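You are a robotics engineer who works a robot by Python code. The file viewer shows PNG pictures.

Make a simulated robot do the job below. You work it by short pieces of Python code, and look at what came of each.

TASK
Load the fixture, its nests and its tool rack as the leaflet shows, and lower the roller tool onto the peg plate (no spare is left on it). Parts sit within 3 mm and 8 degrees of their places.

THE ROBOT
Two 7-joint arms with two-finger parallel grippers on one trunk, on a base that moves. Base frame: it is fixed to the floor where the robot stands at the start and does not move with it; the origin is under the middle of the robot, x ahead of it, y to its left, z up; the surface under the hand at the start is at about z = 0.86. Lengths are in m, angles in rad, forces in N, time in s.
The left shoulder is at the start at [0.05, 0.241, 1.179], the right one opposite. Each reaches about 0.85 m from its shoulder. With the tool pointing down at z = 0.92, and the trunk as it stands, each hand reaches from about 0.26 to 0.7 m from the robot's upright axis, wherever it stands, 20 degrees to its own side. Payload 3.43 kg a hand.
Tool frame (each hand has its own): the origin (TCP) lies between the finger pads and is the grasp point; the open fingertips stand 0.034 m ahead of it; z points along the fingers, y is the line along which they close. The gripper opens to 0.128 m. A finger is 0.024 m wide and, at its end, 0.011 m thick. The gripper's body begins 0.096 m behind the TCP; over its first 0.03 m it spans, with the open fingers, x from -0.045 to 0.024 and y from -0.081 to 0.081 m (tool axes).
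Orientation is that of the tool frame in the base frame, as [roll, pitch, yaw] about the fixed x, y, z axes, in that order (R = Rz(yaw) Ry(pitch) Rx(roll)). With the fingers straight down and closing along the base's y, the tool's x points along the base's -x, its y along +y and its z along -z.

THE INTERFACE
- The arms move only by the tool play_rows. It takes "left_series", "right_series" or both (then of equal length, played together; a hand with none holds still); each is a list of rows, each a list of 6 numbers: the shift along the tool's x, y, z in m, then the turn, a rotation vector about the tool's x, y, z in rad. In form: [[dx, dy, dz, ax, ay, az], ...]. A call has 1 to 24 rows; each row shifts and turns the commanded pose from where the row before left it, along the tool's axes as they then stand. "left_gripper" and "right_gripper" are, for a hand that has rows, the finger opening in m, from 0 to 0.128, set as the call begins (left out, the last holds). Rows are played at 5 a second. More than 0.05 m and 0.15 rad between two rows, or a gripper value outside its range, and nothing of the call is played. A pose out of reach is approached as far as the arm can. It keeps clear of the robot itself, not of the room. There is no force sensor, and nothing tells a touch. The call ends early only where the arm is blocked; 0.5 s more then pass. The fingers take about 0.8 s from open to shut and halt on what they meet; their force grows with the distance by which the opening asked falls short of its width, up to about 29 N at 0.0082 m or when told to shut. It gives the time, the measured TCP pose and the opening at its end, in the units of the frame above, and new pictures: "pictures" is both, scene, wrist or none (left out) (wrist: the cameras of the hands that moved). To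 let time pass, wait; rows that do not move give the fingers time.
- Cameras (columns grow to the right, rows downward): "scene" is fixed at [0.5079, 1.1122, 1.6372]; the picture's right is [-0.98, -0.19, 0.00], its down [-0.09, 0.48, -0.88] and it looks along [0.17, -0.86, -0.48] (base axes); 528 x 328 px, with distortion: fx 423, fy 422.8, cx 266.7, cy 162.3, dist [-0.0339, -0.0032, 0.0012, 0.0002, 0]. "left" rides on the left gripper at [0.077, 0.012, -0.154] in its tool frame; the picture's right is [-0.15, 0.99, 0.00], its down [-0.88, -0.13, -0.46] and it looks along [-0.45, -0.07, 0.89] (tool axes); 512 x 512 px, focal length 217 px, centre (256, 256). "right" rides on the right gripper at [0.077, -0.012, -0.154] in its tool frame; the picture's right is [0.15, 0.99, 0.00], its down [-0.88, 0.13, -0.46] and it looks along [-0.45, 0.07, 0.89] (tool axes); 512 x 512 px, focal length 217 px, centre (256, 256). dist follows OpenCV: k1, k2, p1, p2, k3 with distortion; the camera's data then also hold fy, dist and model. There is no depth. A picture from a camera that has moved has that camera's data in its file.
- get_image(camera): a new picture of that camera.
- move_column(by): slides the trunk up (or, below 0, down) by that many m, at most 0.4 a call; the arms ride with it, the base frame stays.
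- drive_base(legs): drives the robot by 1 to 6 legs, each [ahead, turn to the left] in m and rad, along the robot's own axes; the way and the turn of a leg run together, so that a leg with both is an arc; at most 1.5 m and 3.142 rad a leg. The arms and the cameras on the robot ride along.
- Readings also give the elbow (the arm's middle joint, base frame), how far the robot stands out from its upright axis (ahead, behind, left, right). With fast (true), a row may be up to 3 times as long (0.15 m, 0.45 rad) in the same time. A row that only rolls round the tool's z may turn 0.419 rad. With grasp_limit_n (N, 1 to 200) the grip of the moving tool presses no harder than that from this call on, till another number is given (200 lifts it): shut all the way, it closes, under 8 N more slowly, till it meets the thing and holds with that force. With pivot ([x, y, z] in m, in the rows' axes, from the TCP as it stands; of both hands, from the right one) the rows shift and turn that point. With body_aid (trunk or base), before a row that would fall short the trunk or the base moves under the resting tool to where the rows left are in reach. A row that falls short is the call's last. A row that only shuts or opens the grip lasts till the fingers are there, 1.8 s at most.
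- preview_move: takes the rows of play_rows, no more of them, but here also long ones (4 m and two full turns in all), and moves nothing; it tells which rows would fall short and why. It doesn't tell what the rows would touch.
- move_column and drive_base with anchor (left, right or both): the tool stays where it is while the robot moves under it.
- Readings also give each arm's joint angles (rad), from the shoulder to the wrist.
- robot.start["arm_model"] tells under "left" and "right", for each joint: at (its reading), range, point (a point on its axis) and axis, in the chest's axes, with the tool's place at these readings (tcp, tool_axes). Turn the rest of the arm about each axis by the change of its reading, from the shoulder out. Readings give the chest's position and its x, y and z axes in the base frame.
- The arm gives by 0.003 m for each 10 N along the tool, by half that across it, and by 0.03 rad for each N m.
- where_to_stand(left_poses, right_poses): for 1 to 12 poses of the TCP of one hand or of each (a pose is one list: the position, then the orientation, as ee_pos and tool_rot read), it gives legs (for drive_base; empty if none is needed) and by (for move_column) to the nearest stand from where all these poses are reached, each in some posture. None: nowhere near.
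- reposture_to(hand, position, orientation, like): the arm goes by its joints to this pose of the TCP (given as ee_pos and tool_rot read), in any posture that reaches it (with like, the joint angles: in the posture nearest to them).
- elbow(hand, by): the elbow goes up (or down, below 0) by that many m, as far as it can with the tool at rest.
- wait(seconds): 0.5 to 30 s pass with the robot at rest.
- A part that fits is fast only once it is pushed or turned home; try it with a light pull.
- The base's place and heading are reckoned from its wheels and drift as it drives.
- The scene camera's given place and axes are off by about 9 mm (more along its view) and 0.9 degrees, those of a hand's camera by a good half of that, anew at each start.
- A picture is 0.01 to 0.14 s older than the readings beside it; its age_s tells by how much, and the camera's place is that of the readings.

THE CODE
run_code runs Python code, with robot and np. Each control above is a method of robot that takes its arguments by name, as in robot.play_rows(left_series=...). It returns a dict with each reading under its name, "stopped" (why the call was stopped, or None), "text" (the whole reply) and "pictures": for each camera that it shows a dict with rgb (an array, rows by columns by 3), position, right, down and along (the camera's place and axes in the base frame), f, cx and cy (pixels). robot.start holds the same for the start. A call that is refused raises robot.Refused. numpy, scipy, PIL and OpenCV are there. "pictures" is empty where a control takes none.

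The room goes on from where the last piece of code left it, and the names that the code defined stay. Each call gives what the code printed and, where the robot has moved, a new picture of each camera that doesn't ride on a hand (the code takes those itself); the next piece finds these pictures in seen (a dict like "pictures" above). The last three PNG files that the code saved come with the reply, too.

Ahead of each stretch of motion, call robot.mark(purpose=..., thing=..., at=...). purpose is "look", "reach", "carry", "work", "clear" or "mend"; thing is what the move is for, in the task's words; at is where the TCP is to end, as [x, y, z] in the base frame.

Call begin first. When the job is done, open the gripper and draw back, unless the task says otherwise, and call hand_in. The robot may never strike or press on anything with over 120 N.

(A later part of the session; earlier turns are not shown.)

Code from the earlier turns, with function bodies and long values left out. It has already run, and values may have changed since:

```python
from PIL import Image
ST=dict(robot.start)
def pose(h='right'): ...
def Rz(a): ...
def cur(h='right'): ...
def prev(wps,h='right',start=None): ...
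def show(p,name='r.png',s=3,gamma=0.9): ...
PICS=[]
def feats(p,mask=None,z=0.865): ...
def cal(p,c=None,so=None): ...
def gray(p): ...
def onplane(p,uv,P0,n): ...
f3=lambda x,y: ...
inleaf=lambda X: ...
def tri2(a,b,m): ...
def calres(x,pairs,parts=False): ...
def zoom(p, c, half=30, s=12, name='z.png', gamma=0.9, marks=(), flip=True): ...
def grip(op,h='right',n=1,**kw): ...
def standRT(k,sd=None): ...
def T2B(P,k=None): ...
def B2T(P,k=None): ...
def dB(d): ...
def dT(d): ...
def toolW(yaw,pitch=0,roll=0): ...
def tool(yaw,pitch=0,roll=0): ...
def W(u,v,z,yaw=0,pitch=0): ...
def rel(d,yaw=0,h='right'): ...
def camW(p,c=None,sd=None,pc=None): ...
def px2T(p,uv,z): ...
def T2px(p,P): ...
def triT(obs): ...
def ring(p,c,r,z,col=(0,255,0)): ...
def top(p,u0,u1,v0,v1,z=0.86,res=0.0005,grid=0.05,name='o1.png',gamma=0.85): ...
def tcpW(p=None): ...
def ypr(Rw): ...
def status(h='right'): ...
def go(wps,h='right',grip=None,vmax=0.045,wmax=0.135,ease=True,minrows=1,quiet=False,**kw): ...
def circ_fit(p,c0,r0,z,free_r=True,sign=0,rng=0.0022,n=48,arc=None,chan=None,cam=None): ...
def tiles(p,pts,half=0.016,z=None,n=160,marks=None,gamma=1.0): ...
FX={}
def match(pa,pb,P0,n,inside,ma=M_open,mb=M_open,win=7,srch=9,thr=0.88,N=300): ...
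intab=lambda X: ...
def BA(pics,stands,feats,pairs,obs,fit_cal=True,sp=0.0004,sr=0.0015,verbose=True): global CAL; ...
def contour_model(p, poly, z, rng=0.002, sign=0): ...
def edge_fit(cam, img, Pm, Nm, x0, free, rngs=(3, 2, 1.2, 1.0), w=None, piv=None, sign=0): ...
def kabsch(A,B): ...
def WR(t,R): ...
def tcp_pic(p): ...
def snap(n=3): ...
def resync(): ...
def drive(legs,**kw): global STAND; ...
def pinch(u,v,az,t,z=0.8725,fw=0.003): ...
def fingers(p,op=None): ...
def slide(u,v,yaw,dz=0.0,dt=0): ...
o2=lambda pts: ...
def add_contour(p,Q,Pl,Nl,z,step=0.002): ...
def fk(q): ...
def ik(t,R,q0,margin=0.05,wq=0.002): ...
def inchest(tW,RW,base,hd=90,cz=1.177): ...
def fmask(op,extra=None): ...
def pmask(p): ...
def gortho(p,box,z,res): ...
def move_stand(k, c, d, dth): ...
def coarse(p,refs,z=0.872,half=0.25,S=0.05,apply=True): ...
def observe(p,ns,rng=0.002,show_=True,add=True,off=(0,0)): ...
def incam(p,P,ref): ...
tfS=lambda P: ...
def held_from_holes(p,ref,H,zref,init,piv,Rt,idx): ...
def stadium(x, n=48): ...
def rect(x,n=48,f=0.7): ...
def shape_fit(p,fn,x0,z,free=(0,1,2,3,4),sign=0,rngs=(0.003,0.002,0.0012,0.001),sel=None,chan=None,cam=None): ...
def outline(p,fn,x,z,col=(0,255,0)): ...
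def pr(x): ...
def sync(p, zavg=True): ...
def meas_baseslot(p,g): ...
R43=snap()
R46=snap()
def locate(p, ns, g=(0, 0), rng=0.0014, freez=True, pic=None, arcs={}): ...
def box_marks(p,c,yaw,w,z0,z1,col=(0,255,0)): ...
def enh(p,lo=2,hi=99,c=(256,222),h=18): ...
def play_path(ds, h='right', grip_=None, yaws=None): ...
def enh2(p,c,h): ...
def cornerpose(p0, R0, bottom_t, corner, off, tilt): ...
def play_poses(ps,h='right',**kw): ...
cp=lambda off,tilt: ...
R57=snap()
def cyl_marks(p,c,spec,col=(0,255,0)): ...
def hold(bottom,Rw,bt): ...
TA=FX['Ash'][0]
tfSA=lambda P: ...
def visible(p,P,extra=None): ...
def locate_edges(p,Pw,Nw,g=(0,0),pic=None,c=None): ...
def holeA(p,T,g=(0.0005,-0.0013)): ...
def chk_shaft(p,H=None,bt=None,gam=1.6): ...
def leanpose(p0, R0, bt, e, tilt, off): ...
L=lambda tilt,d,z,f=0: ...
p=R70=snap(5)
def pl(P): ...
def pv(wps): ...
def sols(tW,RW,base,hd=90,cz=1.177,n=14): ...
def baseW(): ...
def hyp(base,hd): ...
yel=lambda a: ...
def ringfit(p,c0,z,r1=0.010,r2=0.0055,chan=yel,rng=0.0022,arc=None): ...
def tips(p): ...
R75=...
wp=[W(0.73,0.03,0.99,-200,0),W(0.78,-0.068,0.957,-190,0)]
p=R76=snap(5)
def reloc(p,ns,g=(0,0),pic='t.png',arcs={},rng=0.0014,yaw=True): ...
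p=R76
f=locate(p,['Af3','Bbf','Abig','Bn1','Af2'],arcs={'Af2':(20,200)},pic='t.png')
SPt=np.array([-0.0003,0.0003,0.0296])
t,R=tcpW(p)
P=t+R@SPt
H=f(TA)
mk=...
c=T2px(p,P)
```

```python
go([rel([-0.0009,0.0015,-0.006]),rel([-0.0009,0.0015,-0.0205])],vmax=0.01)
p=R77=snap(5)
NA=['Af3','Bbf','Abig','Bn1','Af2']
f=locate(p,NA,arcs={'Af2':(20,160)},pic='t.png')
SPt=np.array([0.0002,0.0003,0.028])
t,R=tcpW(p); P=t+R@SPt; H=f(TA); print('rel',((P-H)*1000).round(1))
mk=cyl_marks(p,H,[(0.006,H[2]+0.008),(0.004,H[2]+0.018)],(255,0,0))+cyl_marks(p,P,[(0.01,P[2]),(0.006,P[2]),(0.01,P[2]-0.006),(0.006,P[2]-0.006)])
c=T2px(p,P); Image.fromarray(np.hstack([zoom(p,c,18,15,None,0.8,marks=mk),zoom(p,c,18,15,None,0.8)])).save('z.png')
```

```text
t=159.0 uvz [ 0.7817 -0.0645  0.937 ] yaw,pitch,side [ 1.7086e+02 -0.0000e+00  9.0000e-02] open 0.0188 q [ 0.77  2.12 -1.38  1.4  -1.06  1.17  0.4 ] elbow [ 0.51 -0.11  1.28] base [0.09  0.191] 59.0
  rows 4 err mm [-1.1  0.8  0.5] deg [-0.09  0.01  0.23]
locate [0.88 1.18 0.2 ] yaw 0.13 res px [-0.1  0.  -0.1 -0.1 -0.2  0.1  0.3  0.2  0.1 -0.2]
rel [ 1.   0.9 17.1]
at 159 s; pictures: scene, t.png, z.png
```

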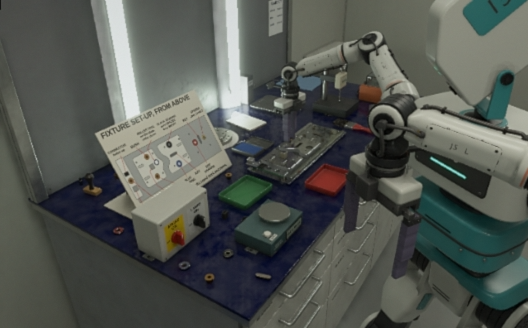

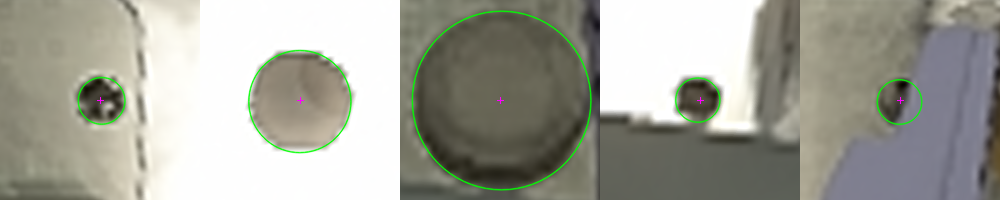

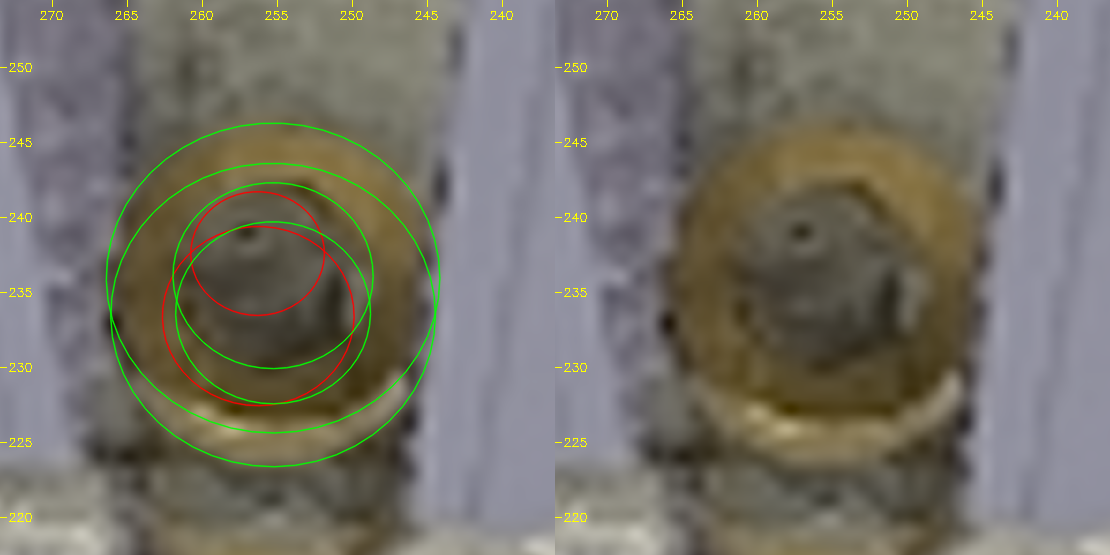

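```python
play_path([[-0.0008,-0.0007,0.0],[-0.0009,-0.0008,-0.001],[-0.0009,-0.0008,-0.0025],[-0.0009,-0.0008,-0.0045]])
def chk_ring(p,T,names,arcs={},bt=None,ro=0.01,th=0.006,g=(0,0),sh=(0.010,0.0195),half=18,gam=0.8):
    bt=SPt if bt is None else bt
    f=locate(p,names,arcs=arcs,pic='t.png',g=g); t,R=tcpW(p); P=t+R@bt; H=f(T); r=P-H-[0,0,th]; print('bottom rel',(r*1000).round(1),'tcp-cmd',(dT(p['tcp'][0]-cur('right')[0])*1000).round(1))
    mk=(cyl_marks(p,H,[(0.006,H[2]+sh[0]),(0.004,H[2]+sh[1])],(255,0,0)) if sh else [ring(p,H,0.0143,H[2],(255,0,0))])+cyl_marks(p,P,[(ro,P[2]),(0.006,P[2]),(ro,P[2]-th)])
    c=T2px(p,P); s_=int(540/(2*half+1)); Image.fromarray(np.hstack([zoom(p,c,half,s_,None,gam,marks=mk),zoom(p,c,half,s_,None,gam)])).save('z.png'); return r
p=R78=snap(5); chk_ring(p,TA,['Af3','Bbf','Abig','Af2'],{'Af2':(30,150)},g=(0.0005,0.0005))
```

```text
t=160.1 uvz [ 0.7808 -0.0654  0.937 ] yaw,pitch,side [ 1.7063e+02 -2.9000e-01  1.5000e-01] open 0.0188 q [ 0.77  2.13 -1.38  1.41 -1.06  1.16  0.41] elbow [ 0.51 -0.11  1.28] base [0.09  0.191] 59.0
  err mm [-1.1  0.7  5. ]
locate [0.9  0.44 0.7 ] yaw -0.0 res px [-0.1  0.1  0.1  0.   0.1  0.1 -0.1 -0.6]
bottom rel [ 0.2  0.9 11.2] tcp-cmd [-1.1  0.3  4.9]
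at 160 s; pictures: scene, t.png, z.png
```

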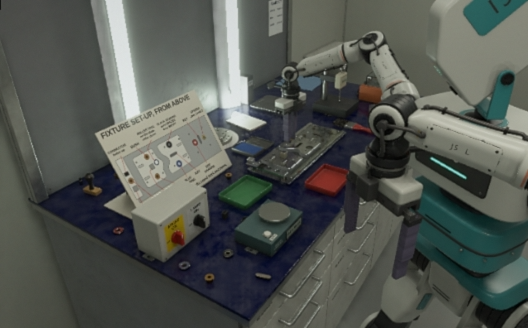

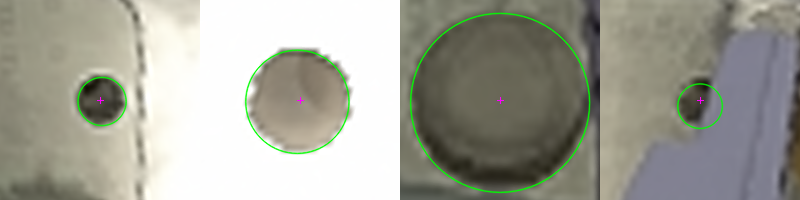

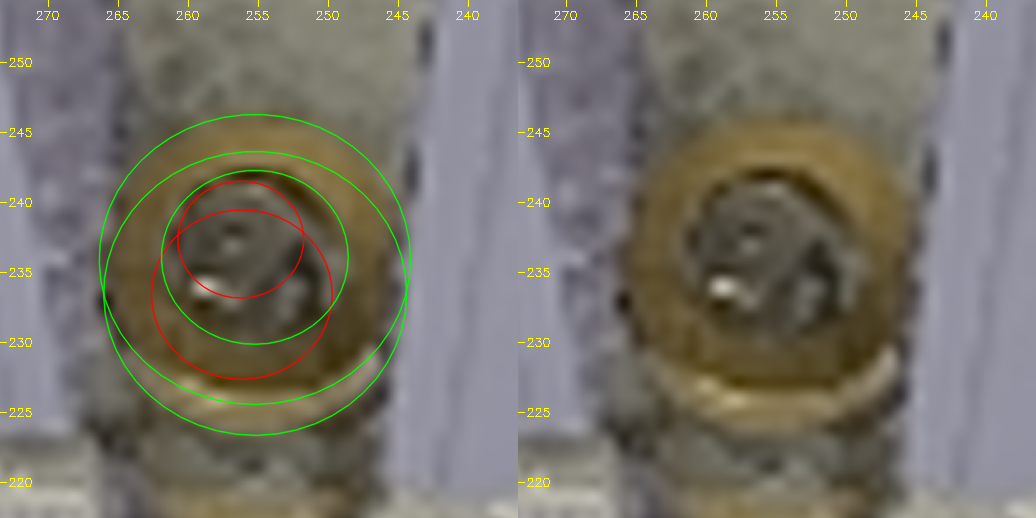

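```python
play_path([[0,0,0.003],[0.0,-0.0003,0.0052],[0.0,-0.0005,0.005],[0.0,-0.0005,0.0035],[0.0,-0.0005,0.002],[0,-0.0005,0.001]])
p=R79=snap(5); chk_ring(p,TA,['Af3','Bbf','Abig'],g=(0.0005,0.0005))
```

```text
t=161.7 uvz [ 0.7807 -0.0656  0.9336] yaw,pitch,side [1.708e+02 1.100e-01 9.000e-02] open 0.0188 q [ 0.77  2.12 -1.39  1.4  -1.06  1.16  0.4 ] elbow [ 0.51 -0.12  1.28] base [0.09  0.191] 59.0
  err mm [-1.2  1.   0.6]
locate [ 1.56  0.5  -0.05] yaw 0.17 res px [-0.1 -0.1  0.  -0.1  0.   0.2]
bottom rel [-0.4  0.1  7.5] tcp-cmd [-0.9  0.1 -0.5]
at 162 s; pictures: scene, t.png, z.png
```

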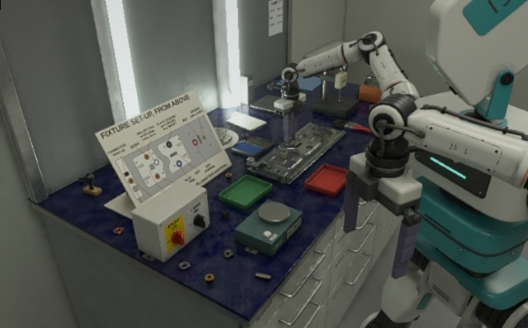

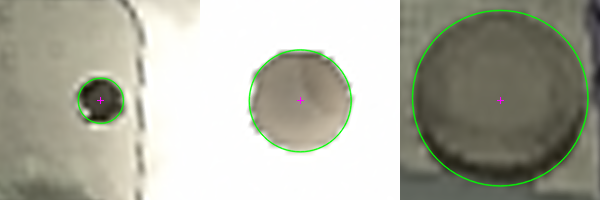

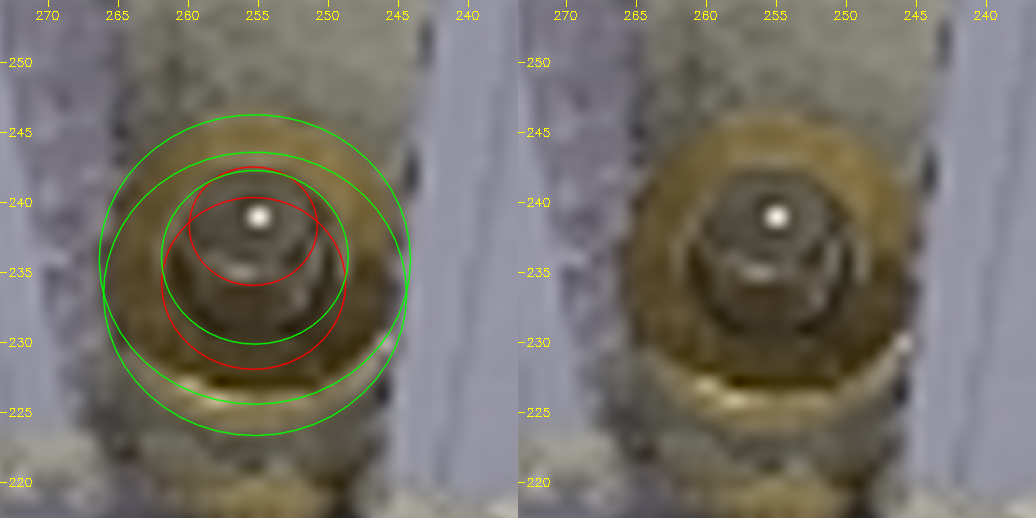

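```python
play_path([[0.0002,0,-0.003],[0.0002,0,-0.0055],[0.0002,0,-0.0068]])
robot.mark(purpose='clear',thing='spacer',at=[float(x) for x in cur('right')[0]+dB([0,0,0.04])])
grip(0.036)
go([rel([0,0,0.035])])
p=R80=snap(5); f=locate(p,['Af3','Bbf','Abig'],g=(0.001,0.0005)); H=f(TA)
mk=cyl_marks(p,H,[(0.006,H[2]+0.011),(0.004,H[2]+0.0205)],(255,0,0))+cyl_marks(p,H,[(0.01,H[2]+0.006),(0.01,H[2])])
c=T2px(p,H); Image.fromarray(np.hstack([zoom(p,c,18,15,None,0.8,marks=mk),zoom(p,c,18,15,None,0.8)])).save('z.png')
top(R75,0.55,0.80,0.35,0.70,0.867,0.0004,0.02,'o1.png',0.7);
```

```text
t=162.5 uvz [ 0.7803 -0.066   0.9273] yaw,pitch,side [1.708e+02 1.100e-01 9.000e-02] open 0.0188 q [ 0.78  2.12 -1.41  1.4  -1.06  1.14  0.4 ] elbow [ 0.5  -0.11  1.28] base [0.09  0.191] 59.0
  err mm [-1.8  0.6  1.1]
opening 0.036 t 163.3
t=164.6 uvz [ 0.7773 -0.0662  0.9619] yaw,pitch,side [1.708e+02 1.100e-01 9.000e-02] open 0.036 q [ 0.76  2.17 -1.33  1.41 -1.04  1.21  0.4 ] elbow [ 0.5  -0.11  1.29] base [0.09  0.191] 59.0
  rows 1 err mm [-4.8  0.4  0.7] deg [-0.07  0.13  0.17]
locate [ 1.28 -0.91 -0.5 ] yaw 0.02 res px [-0.  -0.1  0.  -0.  -0.   0.2]
at 165 s; pictures: scene, z.png, o1.png
```

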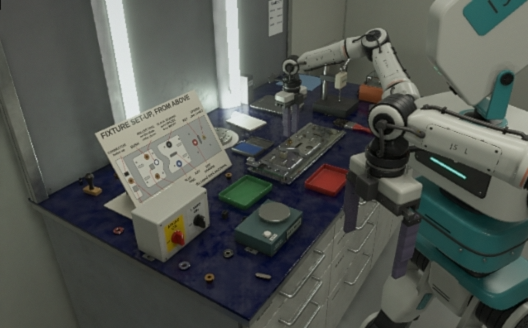

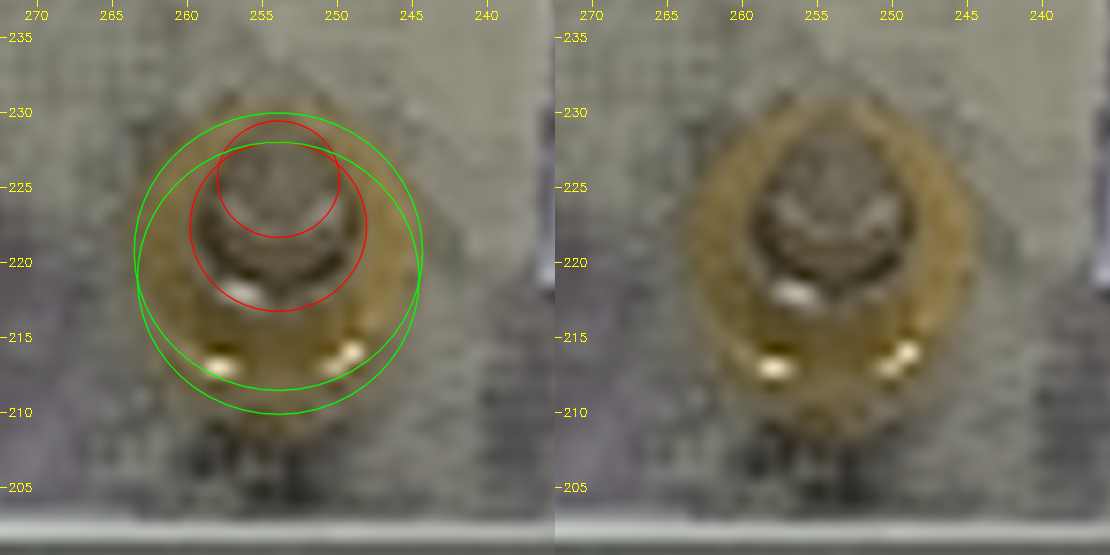

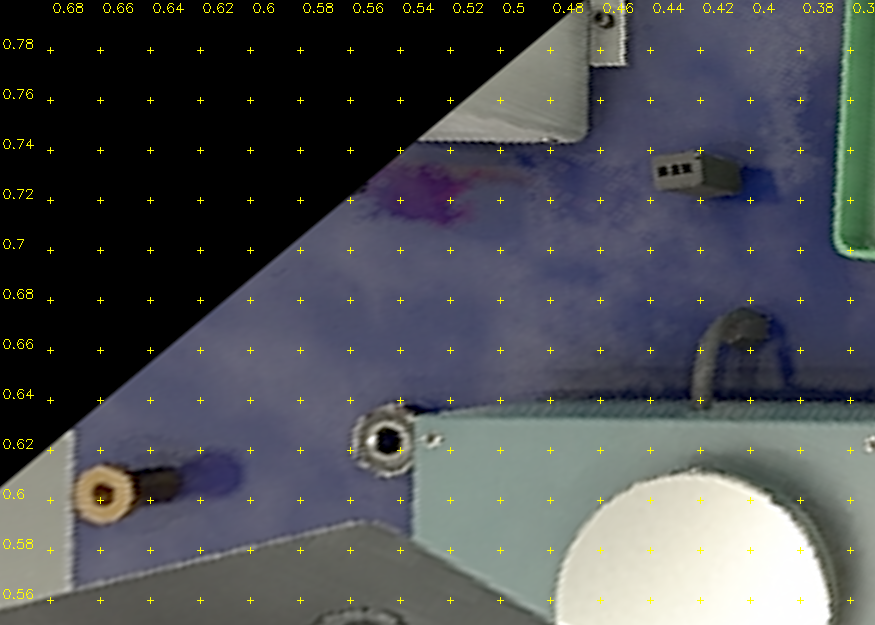

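```python
robot.mark(purpose='reach',thing='black bearing',at=[float(x) for x in T2B([0.624,0.545,0.895])])
wp=[W(0.74,0.05,1.0,-172,0),W(0.65,0.42,1.01,-115,0),W(0.624,0.545,0.96,-95,0)]
print(pv(wp+[W(0.624,0.545,0.894,-95,0)]))
go(wp,grip=0.042)
p=R81=snap(5); show(p,'a.png',2); top(p,0.45,0.80,0.35,0.70,0.867,0.0004,0.02,'o1.png',0.7);
```

```text
OK
t=169.8 uvz [0.6224 0.5446 0.9586] yaw,pitch,side [-94.95   0.11   0.21] open 0.0419 q [ 1.54  0.65 -1.45  1.19 -1.64  1.66  0.09] elbow [0.6  0.25 1.17] base [0.09  0.191] 59.0
  rows 16 err mm [-1.6 -0.4 -1.4] deg [-0.13 -0.2   0.05]
at 170 s; pictures: scene, a.png, o1.png
```

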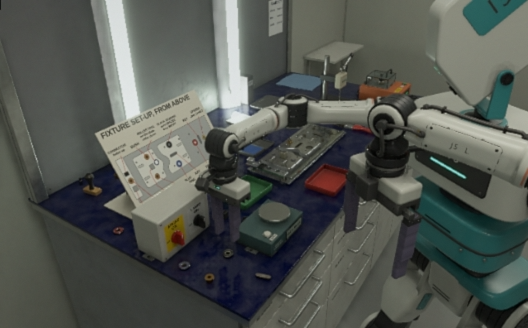

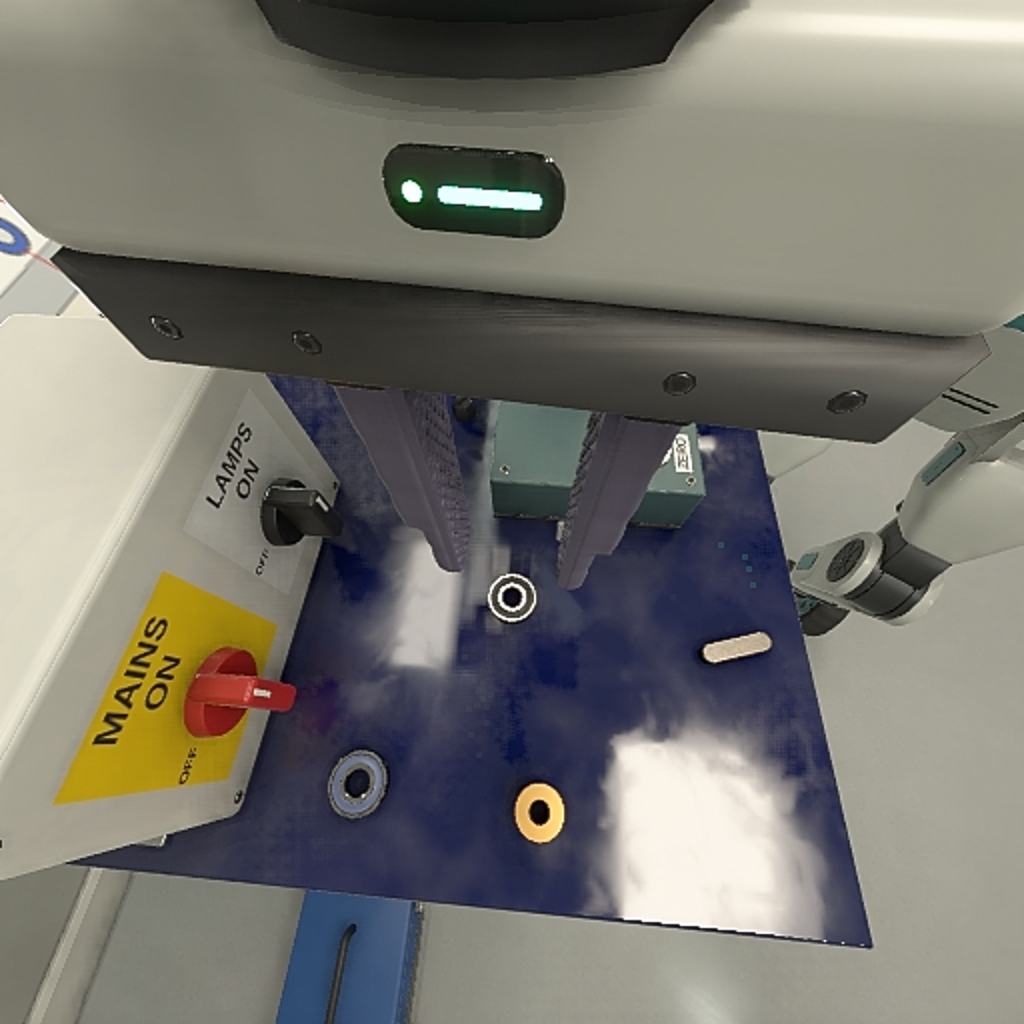

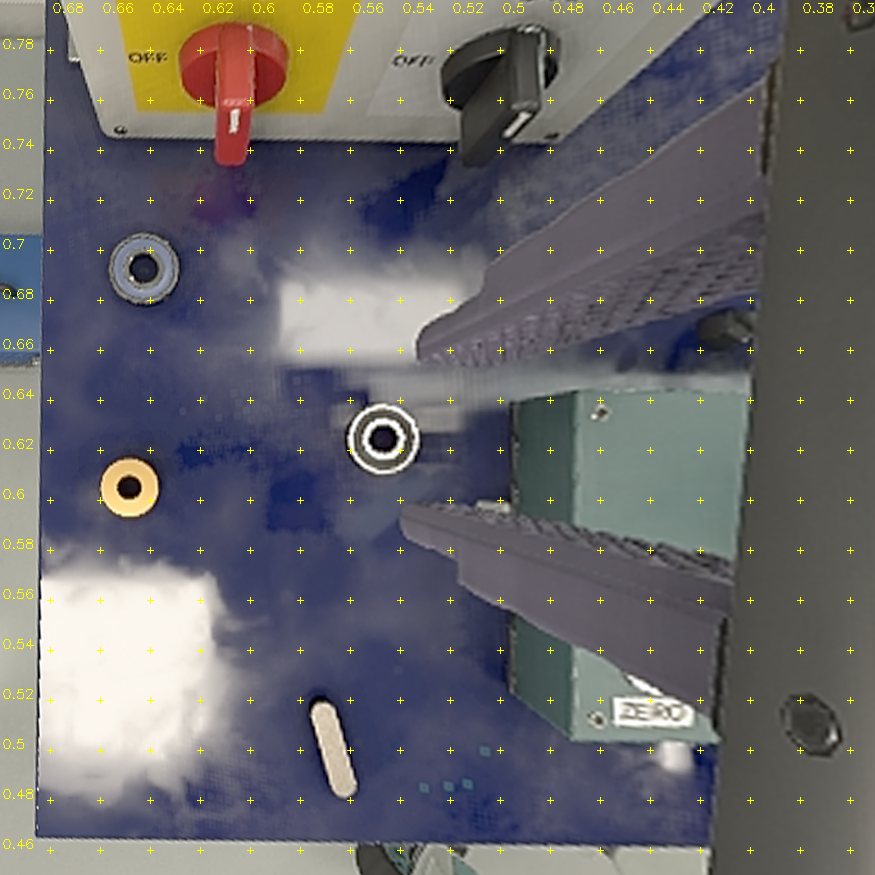

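```python
p=R81
c,r,e=circ_fit(p,[0.6245,0.547],0.014,0.8675,sign=-1); c2,r2,e2=circ_fit(p,c,0.0055,0.8675,sign=1); print(c.round(4),r,c2.round(4),r2)
for nm,c0,r0,z in (('blue',[0.693,0.642],0.014,0.8675),('bush2',[0.605,0.648],0.0105,0.885)):
    cc=px2T(p,T2px(p,[*c0,0.867]),z); a=circ_fit(p,cc,r0,z,rng=0.003); b=circ_fit(p,a[0],0.005,z,sign=1); print(nm,a[0].round(4),a[1],b[0].round(4),b[1])
print(triT([(R75,T2px(R75,[0.6025,0.659,0.867])),(p,T2px(p,[0.605,0.648,0.867]))]))
d=np.r_[c,0]-tips(p); print(d)
go([rel([d[0],d[1],-0.03]),rel([d[0],d[1],0.8945-0.96])],vmax=0.03)
p=R82=snap(); print('tips',tips(p).round(4)); c,r,e=circ_fit(p,c,0.014,0.8675,sign=-1); print(c.round(4),r)
zoom(p,T2px(p,[*c,0.864]),36,10,'z.png',0.8,marks=fingers(p)+[ring(p,c,0.014,0.8675,(255,0,0))]);
```

```text
[0.6245 0.5468] 0.013927125101681178 [0.6246 0.5469] 0.0059126248900826595
blue [0.6926 0.6427] 0.013942236967862679 [0.6926 0.6426] 0.005957849954233583
bush2 [0.6061 0.6461] 0.010665111059493979 [0.6062 0.6462] 0.004530775495598216
(array([0.60494472, 0.64701886, 0.87454052]), [array([-0.3, -0.2]), array([-0.5,  0. ])])
[ 3.91969446e-04  3.06455191e-03 -9.24494679e-01]
t=170.8 uvz [0.6227 0.5476 0.8943] yaw,pitch,side [-95.18  -0.    -0.26] open 0.0419 q [ 1.43  0.64 -1.47  1.16 -1.68  1.54  0.07] elbow [0.6  0.25 1.14] base [0.09  0.191] 59.0
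  rows 4 err mm [-1.7 -0.5 -0.2] deg [ 0.02  0.26 -0.18]
tips [0.6219 0.5464 0.8604]
[0.6222 0.5465] 0.01387274095203825
at 171 s; pictures: scene, z.png
```

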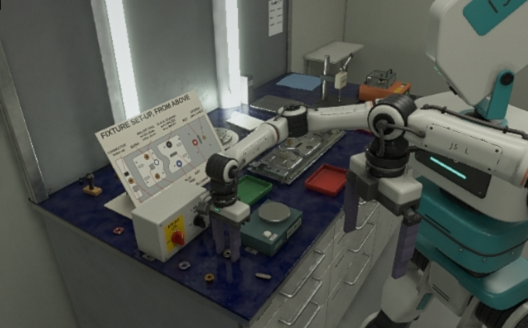

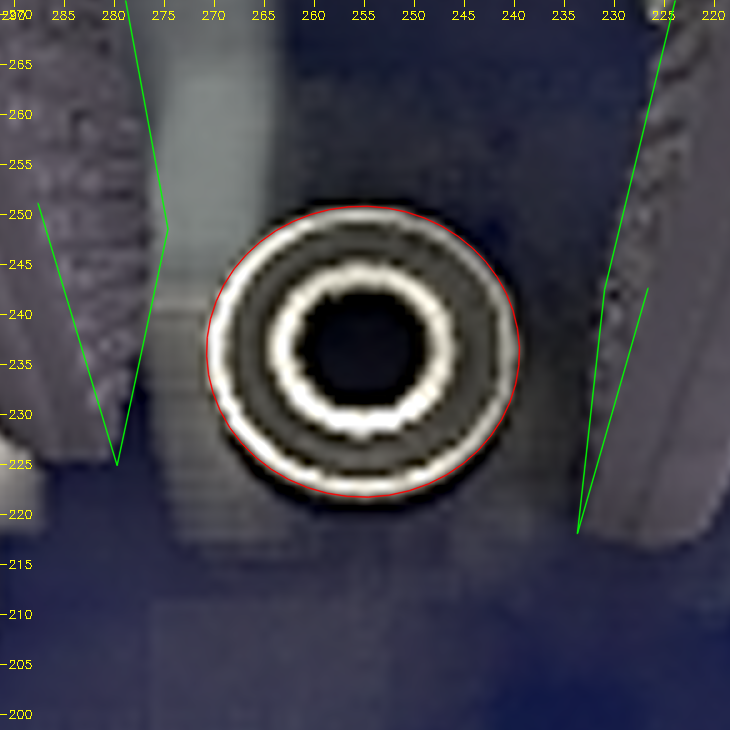

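```python
grip(0)
p=R83=snap(); t,R=tcpW(p); c,r,e=circ_fit(p,tips(p)[:2],0.006,0.8675,sign=1); BKt=R.T@(np.r_[c,0.8675]-t); print(BKt,r)
robot.mark(purpose='carry',thing='black bearing',at=[float(x) for x in T2B([0.78,-0.068,0.931])])
pc,Rc=R79['cmd']; print(B2T(pc))
go([rel([0,0,0.04]),W(0.65,0.42,1.005,-115,0),W(0.74,0.05,0.995,-172,0),(pc+dB([-0.0005,0,0.035]),Rc),(pc+dB([-0.0005,0,0.019]),Rc)])
p=R84=snap(5); print(ST['right_opening'])
chk_ring(p,TA,['Af3','Bbf','Abig'],g=(0.0005,0.0005),bt=BKt,ro=0.014,th=0.008,sh=(0.011,0.0205),half=22)
```

```text
opening 0.0268 t 171.8
[0.00027521 0.00045849 0.02635623] 0.0061787326221059615
[ 0.78190534 -0.06658697  0.933     ]
t=175.9 uvz [ 0.7797 -0.0664  0.9515] yaw,pitch,side [1.7074e+02 1.7000e-01 9.0000e-02] open 0.0268 q [ 1.57  2.09 -1.52  1.4  -1.58  1.62  0.5 ] elbow [ 0.49 -0.15  1.17] base [0.09  0.191] 59.0
  rows 18 err mm [-1.7  0.2 -0.5] deg [-0.06  0.18  0.11]
0.0268
locate [ 0.98 -0.2   0.72] yaw 0.04 res px [-0.1  0.   0.  -0.   0.1 -0. ]
bottom rel [-1.2 -1.7 26. ] tcp-cmd [-1.8 -2.3  0.1]
at 176 s; pictures: scene, t.png, z.png
```

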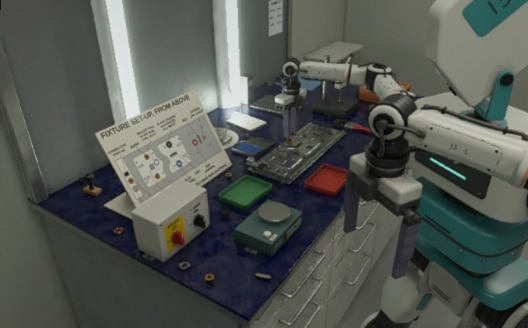

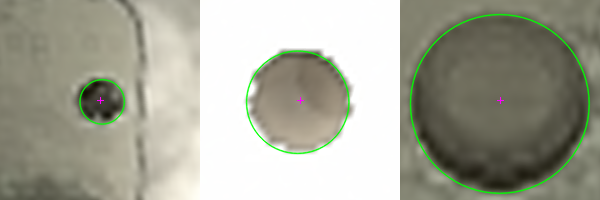

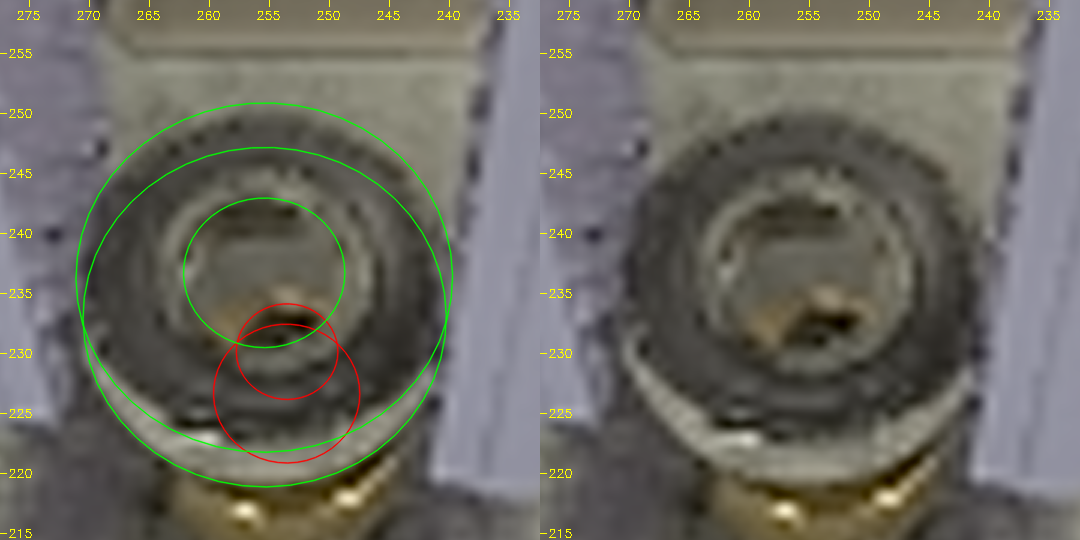

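```python
play_path([[0.0008,0.0012,-0.001],[0.001,0.0017,-0.004],[0.001,0.0017,-0.008],[0.001,0.0017,-0.0115],[0.001,0.0017,-0.013]])
p=R85=snap(5)
chk_ring(p,TA,['Af3','Bbf','Abig'],g=(0.0005,0.0),bt=BKt,ro=0.014,th=0.008,sh=(0.011,0.0205),half=18)
```

```text
t=177.3 uvz [ 0.7813 -0.0644  0.9396] yaw,pitch,side [1.7074e+02 1.7000e-01 9.0000e-02] open 0.0268 q [ 1.57  2.08 -1.56  1.4  -1.57  1.58  0.51] elbow [ 0.49 -0.15  1.17] base [0.09  0.191] 59.0
  err mm [-1.1  0.5  0.6]
locate [0.68 1.01 0.53] yaw 0.02 res px [-0.1 -0.1  0.1 -0.  -0.   0.2]
bottom rel [ 0.4  0.8 13.4] tcp-cmd [-1.6 -0.3  0.3]
at 177 s; pictures: scene, t.png, z.png
```

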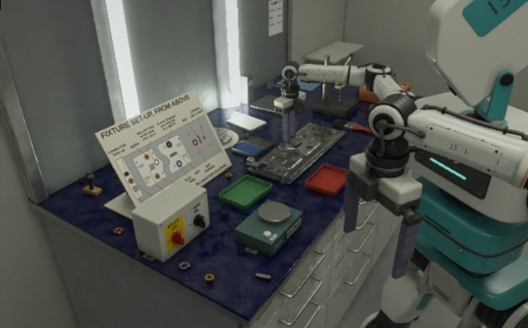

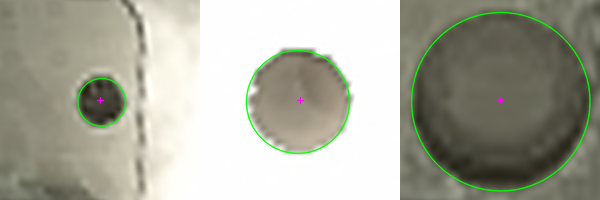

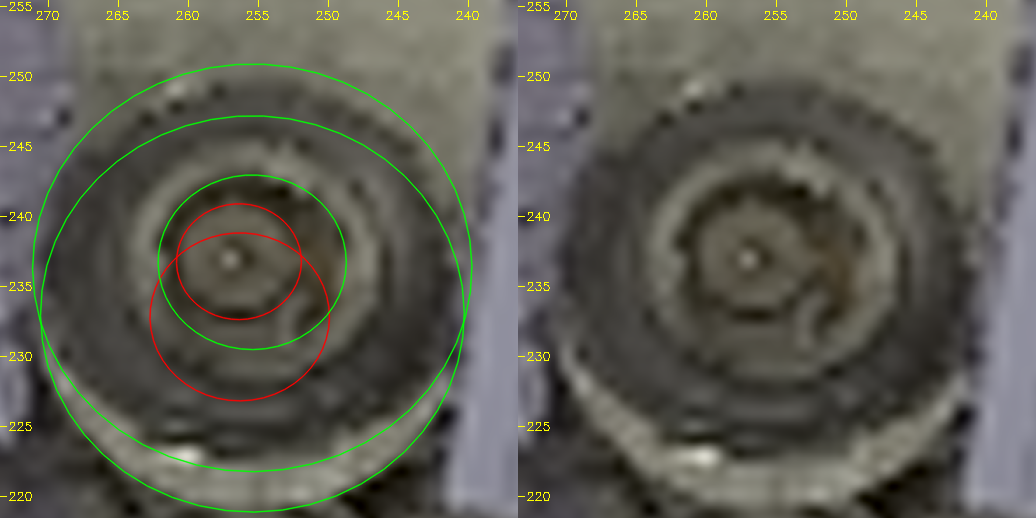

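```python
play_path([[-0.0004,-0.0009,0],[-0.0004,-0.0009,-0.001],[-0.0004,-0.0009,-0.0025],[-0.0004,-0.0009,-0.004],[-0.0004,-0.0009,-0.0055]])
p=R86=snap(5)
chk_ring(p,TA,['Af3','Bbf','Abig'],g=(0.0005,0.0005),bt=BKt,ro=0.014,th=0.008,sh=(0.011,0.0205),half=18)
```

```text
t=178.5 uvz [ 0.781  -0.0644  0.9376] yaw,pitch,side [1.7069e+02 0.0000e+00 3.0000e-02] open 0.0268 q [ 1.61  2.09 -1.59  1.4  -1.59  1.58  0.51] elbow [ 0.49 -0.15  1.17] base [0.09  0.191] 59.0
  err mm [-1.1  1.4  4.1]
locate [0.05 1.17 0.83] yaw 0.11 res px [-0.1 -0.   0.1 -0.1  0.1  0.1]
bottom rel [-0.   0.9 10.7] tcp-cmd [-2.3  0.8  3.4]
at 179 s; pictures: scene, t.png, z.png
```

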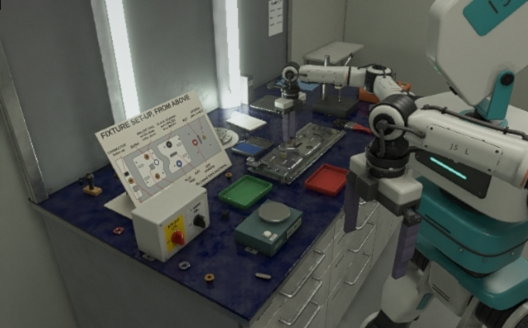

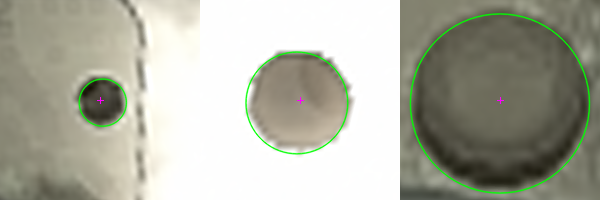

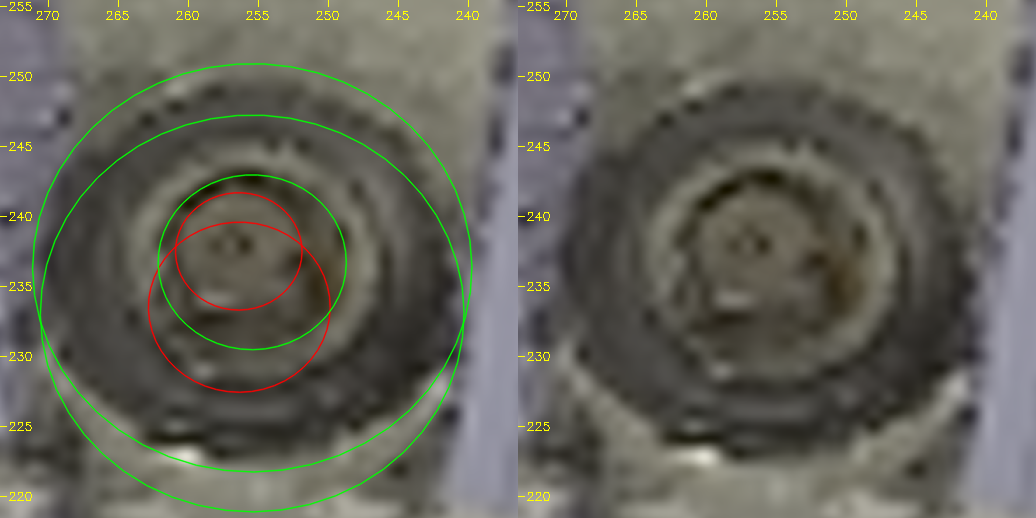

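```python
play_path([[0,-0.0002,0.002],[0,-0.0006,0.0038],[0,-0.0007,0.0032],[0,-0.0007,0.0015],[0,-0.0007,0.0]])
p=R87=snap(5)
chk_ring(p,TA,['Af3','Bbf','Abig'],g=(0.0005,0.0005),bt=BKt,ro=0.014,th=0.008,sh=(0.011,0.0205),half=18)
```

```text
t=179.8 uvz [ 0.7802 -0.0657  0.9333] yaw,pitch,side [1.7074e+02 1.7000e-01 9.0000e-02] open 0.0268 q [ 1.61  2.09 -1.6   1.4  -1.59  1.58  0.51] elbow [ 0.49 -0.15  1.17] base [0.09  0.191] 59.0
  err mm [-1.8  0.8 -0.2]
locate [1.36 0.45 0.3 ] yaw -0.1 res px [-0.  -0.1  0.1 -0.  -0.   0.1]
bottom rel [-0.3 -0.6  8.1] tcp-cmd [-1.2 -0.7  0.2]
at 180 s; pictures: scene, t.png, z.png
```

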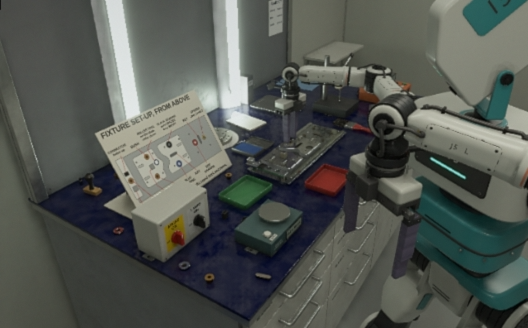

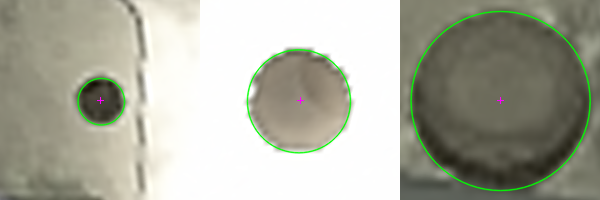

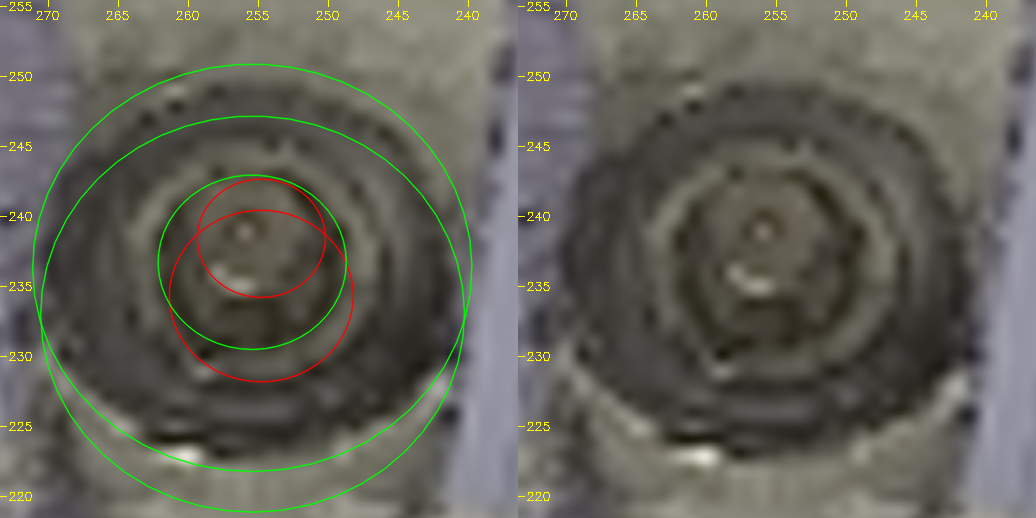

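```python
play_path([[0,0.0002,-0.002],[0,0.0002,-0.0035]])
robot.mark(purpose='clear',thing='black bearing',at=[float(x) for x in cur('right')[0]+dB([0,0,0.04])])
grip(0.042)
go([rel([0,0,0.035])],minrows=3)
p=R88=snap(5); f=locate(p,['Af3','Bbf','Abig'],g=(0.001,0.0005)); H=f(TA)
mk=cyl_marks(p,H,[(0.004,H[2]+0.0205)],(255,0,0))+cyl_marks(p,H,[(0.014,H[2]+0.014),(0.014,H[2]+0.006)])
c=T2px(p,H+[0,0,0.01]); Image.fromarray(np.hstack([zoom(p,c,20,13,None,0.8,marks=mk),zoom(p,c,20,13,None,0.8)])).save('z.png')
for yaw,tl in ((-180,0),(-180,15),(-180,22),(-90,0),(-170,15)):
    g=pinch(0.6926,0.6427,yaw+180,tl,0.8625,-0.004 if tl else -0.012); up=(g[0]+[0,0,0.06],g[1])
    print(yaw,tl,pv([W(0.70,0.1,1.01,-185,-tl/2),W(0.64,0.5,1.03,yaw,-tl),up,g]))
for yaw in (-180,-220,-250,-270,-120,-90):
    for tl in (15,22):
        g=pinch(0.694,-0.0669,yaw+180,tl,0.891,-0.004); print('place',yaw,tl,pv([W(0.70,0.05,1.0,(yaw-190)/2,-tl),(g[0]+[0,0,0.03],g[1]),g])[:60])
```

```text
t=180.2 uvz [ 0.7803 -0.0645  0.9333] yaw,pitch,side [ 1.7074e+02  6.0000e-02 -3.0000e-02] open 0.0268 q [ 1.61  2.09 -1.6   1.4  -1.59  1.57  0.5 ] elbow [ 0.49 -0.15  1.17] base [0.09  0.191] 59.0
  err mm [-1.7  1.8  3.3]
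opening 0.0418 t 181.0
t=182.0 uvz [ 0.7805 -0.0664  0.9654] yaw,pitch,side [ 1.7074e+02 -0.0000e+00 -9.0000e-02] open 0.0418 q [ 1.57  2.09 -1.48  1.4  -1.58  1.66  0.51] elbow [ 0.49 -0.15  1.18] base [0.09  0.191] 59.0
  rows 3 err mm [-1.5 -0.2  0.4] deg [ 0.09 -0.01  0.11]
locate [1.36 0.29 0.62] yaw 0.06 res px [-0.  -0.1  0.1 -0.  -0.1  0.1]
-180 0 row 18, 19 (row 18: the arm is stretched; short by 0.029 m and 0.0 rad; no clear posture reaches the last pose from here; it does with the base 0.1 m 
-180 15 row 19 (row 19: the arm is stretched; short by 0.008 m and 0.0 rad; no clear posture reaches the last pose from here; it does with the base 0.1 m ahea
-180 22 OK
-90 0 row 21, 22 (row 21: the arm is stretched; short by 0.026 m and 0.0 rad; no clear posture reaches the last pose from here; it does with the base 0.1 m 
-170 15 OK
place -180 15 OK
place -180 22 row 7, 8, 9 (row 7: joint 2 at its end (1 is at the shoulder
place -220 15 OK
place -220 22 OK
place -250 15 OK
place -250 22 OK
place -270 15 OK
place -270 22 OK
place -120 15 OK
place -120 22 row 13 (row 13: joint 2, 6 at its end (1 is at the shoulder)
place -90 15 OK
place -90 22 OK
at 182 s; pictures: scene, z.png
```

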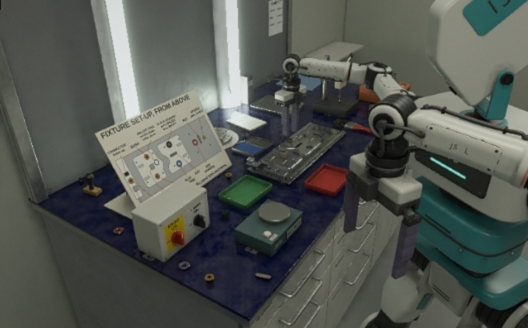

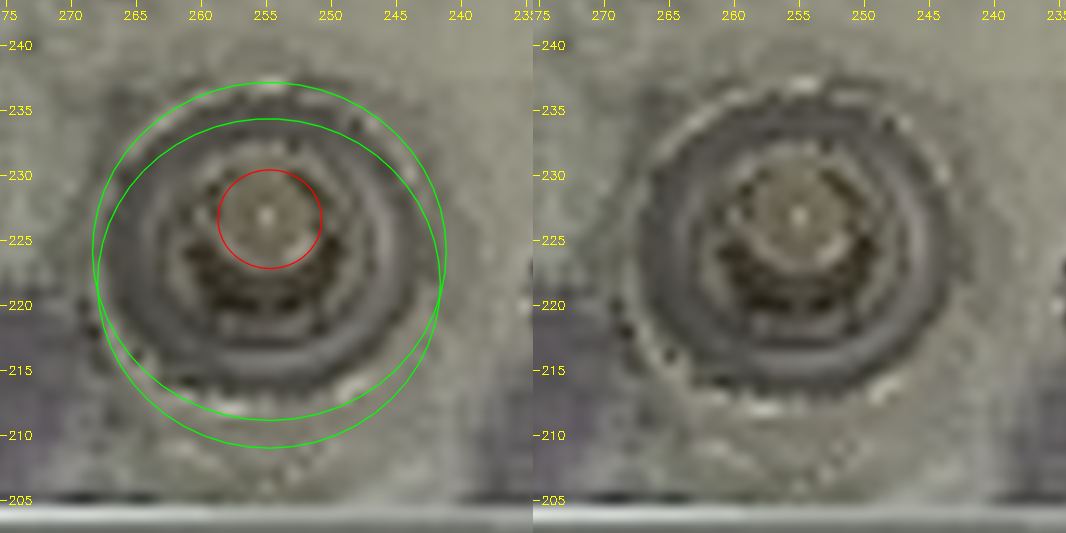

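```python
GB=pinch(0.6926,0.6427,5,22,0.8625,-0.003)
robot.mark(purpose='reach',thing='blue bearing',at=[float(x) for x in GB[0]])
back=lambda g,d:(g[0]-g[1][:,2]*d,g[1])
wp=[W(0.71,0.1,1.01,-187,-8),W(0.64,0.52,1.01,-177,-20),back(GB,0.045)]
print(pv(wp+[GB]))
go(wp,grip=0.040)
p=R89=snap(5); show(p,'a.png',2)
c,r,e=circ_fit(p,[0.6926,0.6427],0.014,0.8675,rng=0.003); c2,r2,e2=circ_fit(p,c,0.006,0.8675,sign=1); print(c.round(4),r,c2.round(4),r2)
print('tcp-cmd',dT(p['tcp'][0]-cur('right')[0])*1000)
zoom(p,T2px(p,[*c,0.864]),40,9,'z.png',0.8,marks=fingers(p)+[ring(p,c,0.014,0.8675,(255,0,0))]);
```

```text
OK
t=186.2 uvz [0.6695 0.6421 0.9399] yaw,pitch,side [-1.7504e+02 -2.1830e+01  1.4000e-01] open 0.0398 q [ 1.53  0.28 -1.52  0.73 -2.    1.51  1.4 ] elbow [0.53 0.34 1.16] base [0.09  0.191] 59.0
  rows 19 err mm [-1.7  1.3 -0.3] deg [-0.15  0.16 -0.04]
[0.6918 0.642 ] 0.01393857188914729 [0.6917 0.6418] 0.005928877868511639
tcp-cmd [-1.8080027  -1.20871431 -1.69188153]
at 186 s; pictures: scene, a.png, z.png
```

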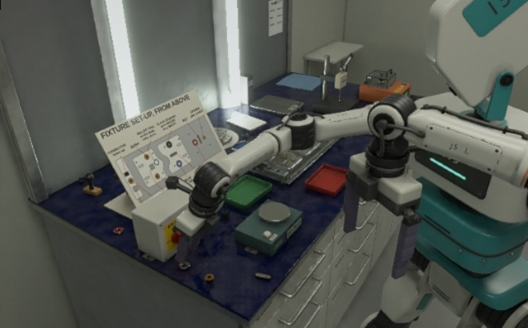

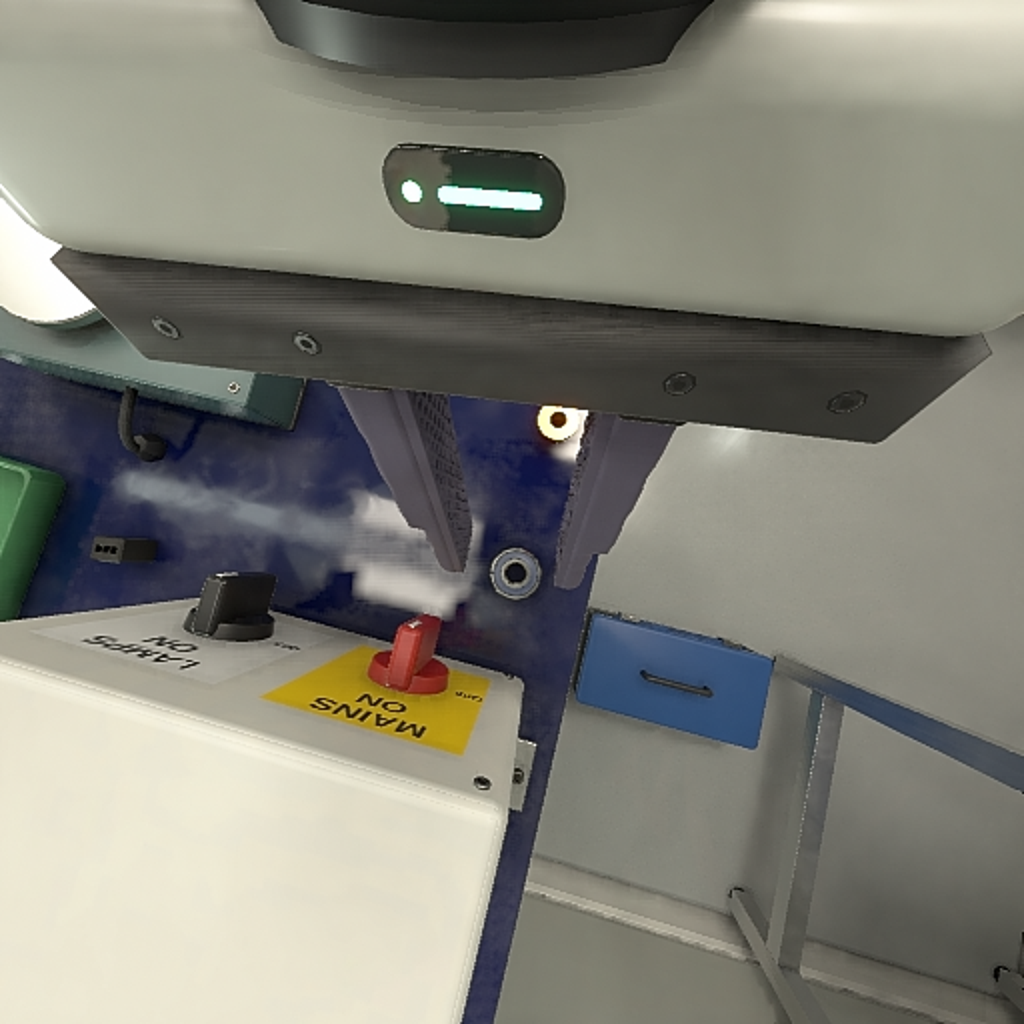

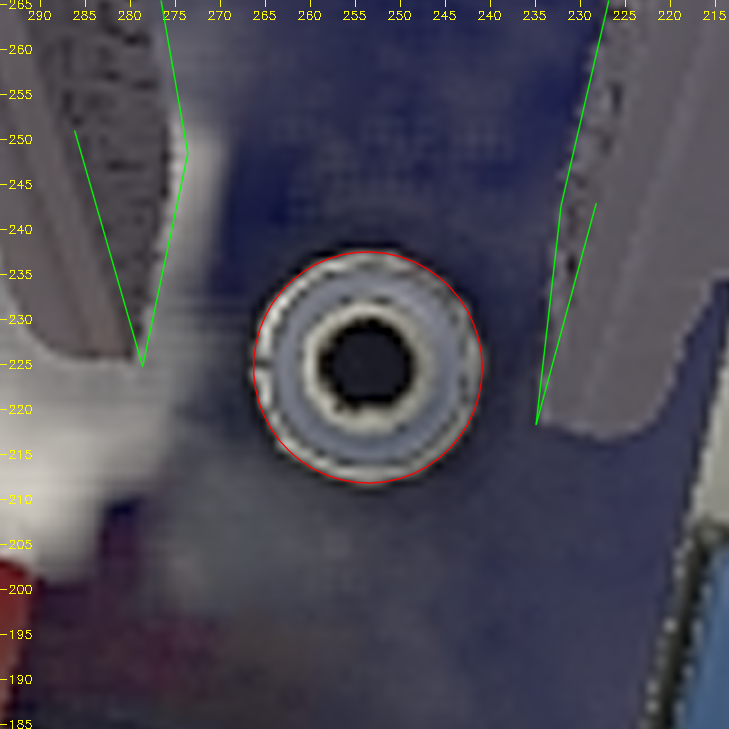

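```python
sync(R89)
GB=pinch(0.6918,0.6420,5,22,0.8622,-0.003)
go([GB],minrows=4)
p=R90=snap(); t,R=tcpW(p); print('low edge',(t+R@[-0.012,0,0.034]).round(4), 'read',(tcpW()[0]+R@[-0.012,0,0.034]).round(4))
c,r,e=circ_fit(p,c,0.014,0.8675,rng=0.003); print(c.round(4),r)
zoom(p,T2px(p,[*c,0.864]),40,9,'z.png',0.8,marks=fingers(p)+[ring(p,c,0.014,0.8675,(255,0,0))]);
```

```text
t=187.4 uvz [0.6865 0.6447 0.8991] yaw,pitch,side [-175.06  -22.35   -0.24] open 0.0398 q [ 1.46  0.24 -1.53  0.59 -2.02  1.4   1.35] elbow [0.52 0.35 1.14] base [0.09  0.191] 59.0
  rows 4 err mm [-0.8  3.1  0.9] deg [ 0.27 -0.32 -0.06]
low edge [0.6909 0.6431 0.8633] read [0.6882 0.6449 0.8631]
[0.6938 0.6422] 0.013933128896257582
at 187 s; pictures: scene, z.png
```

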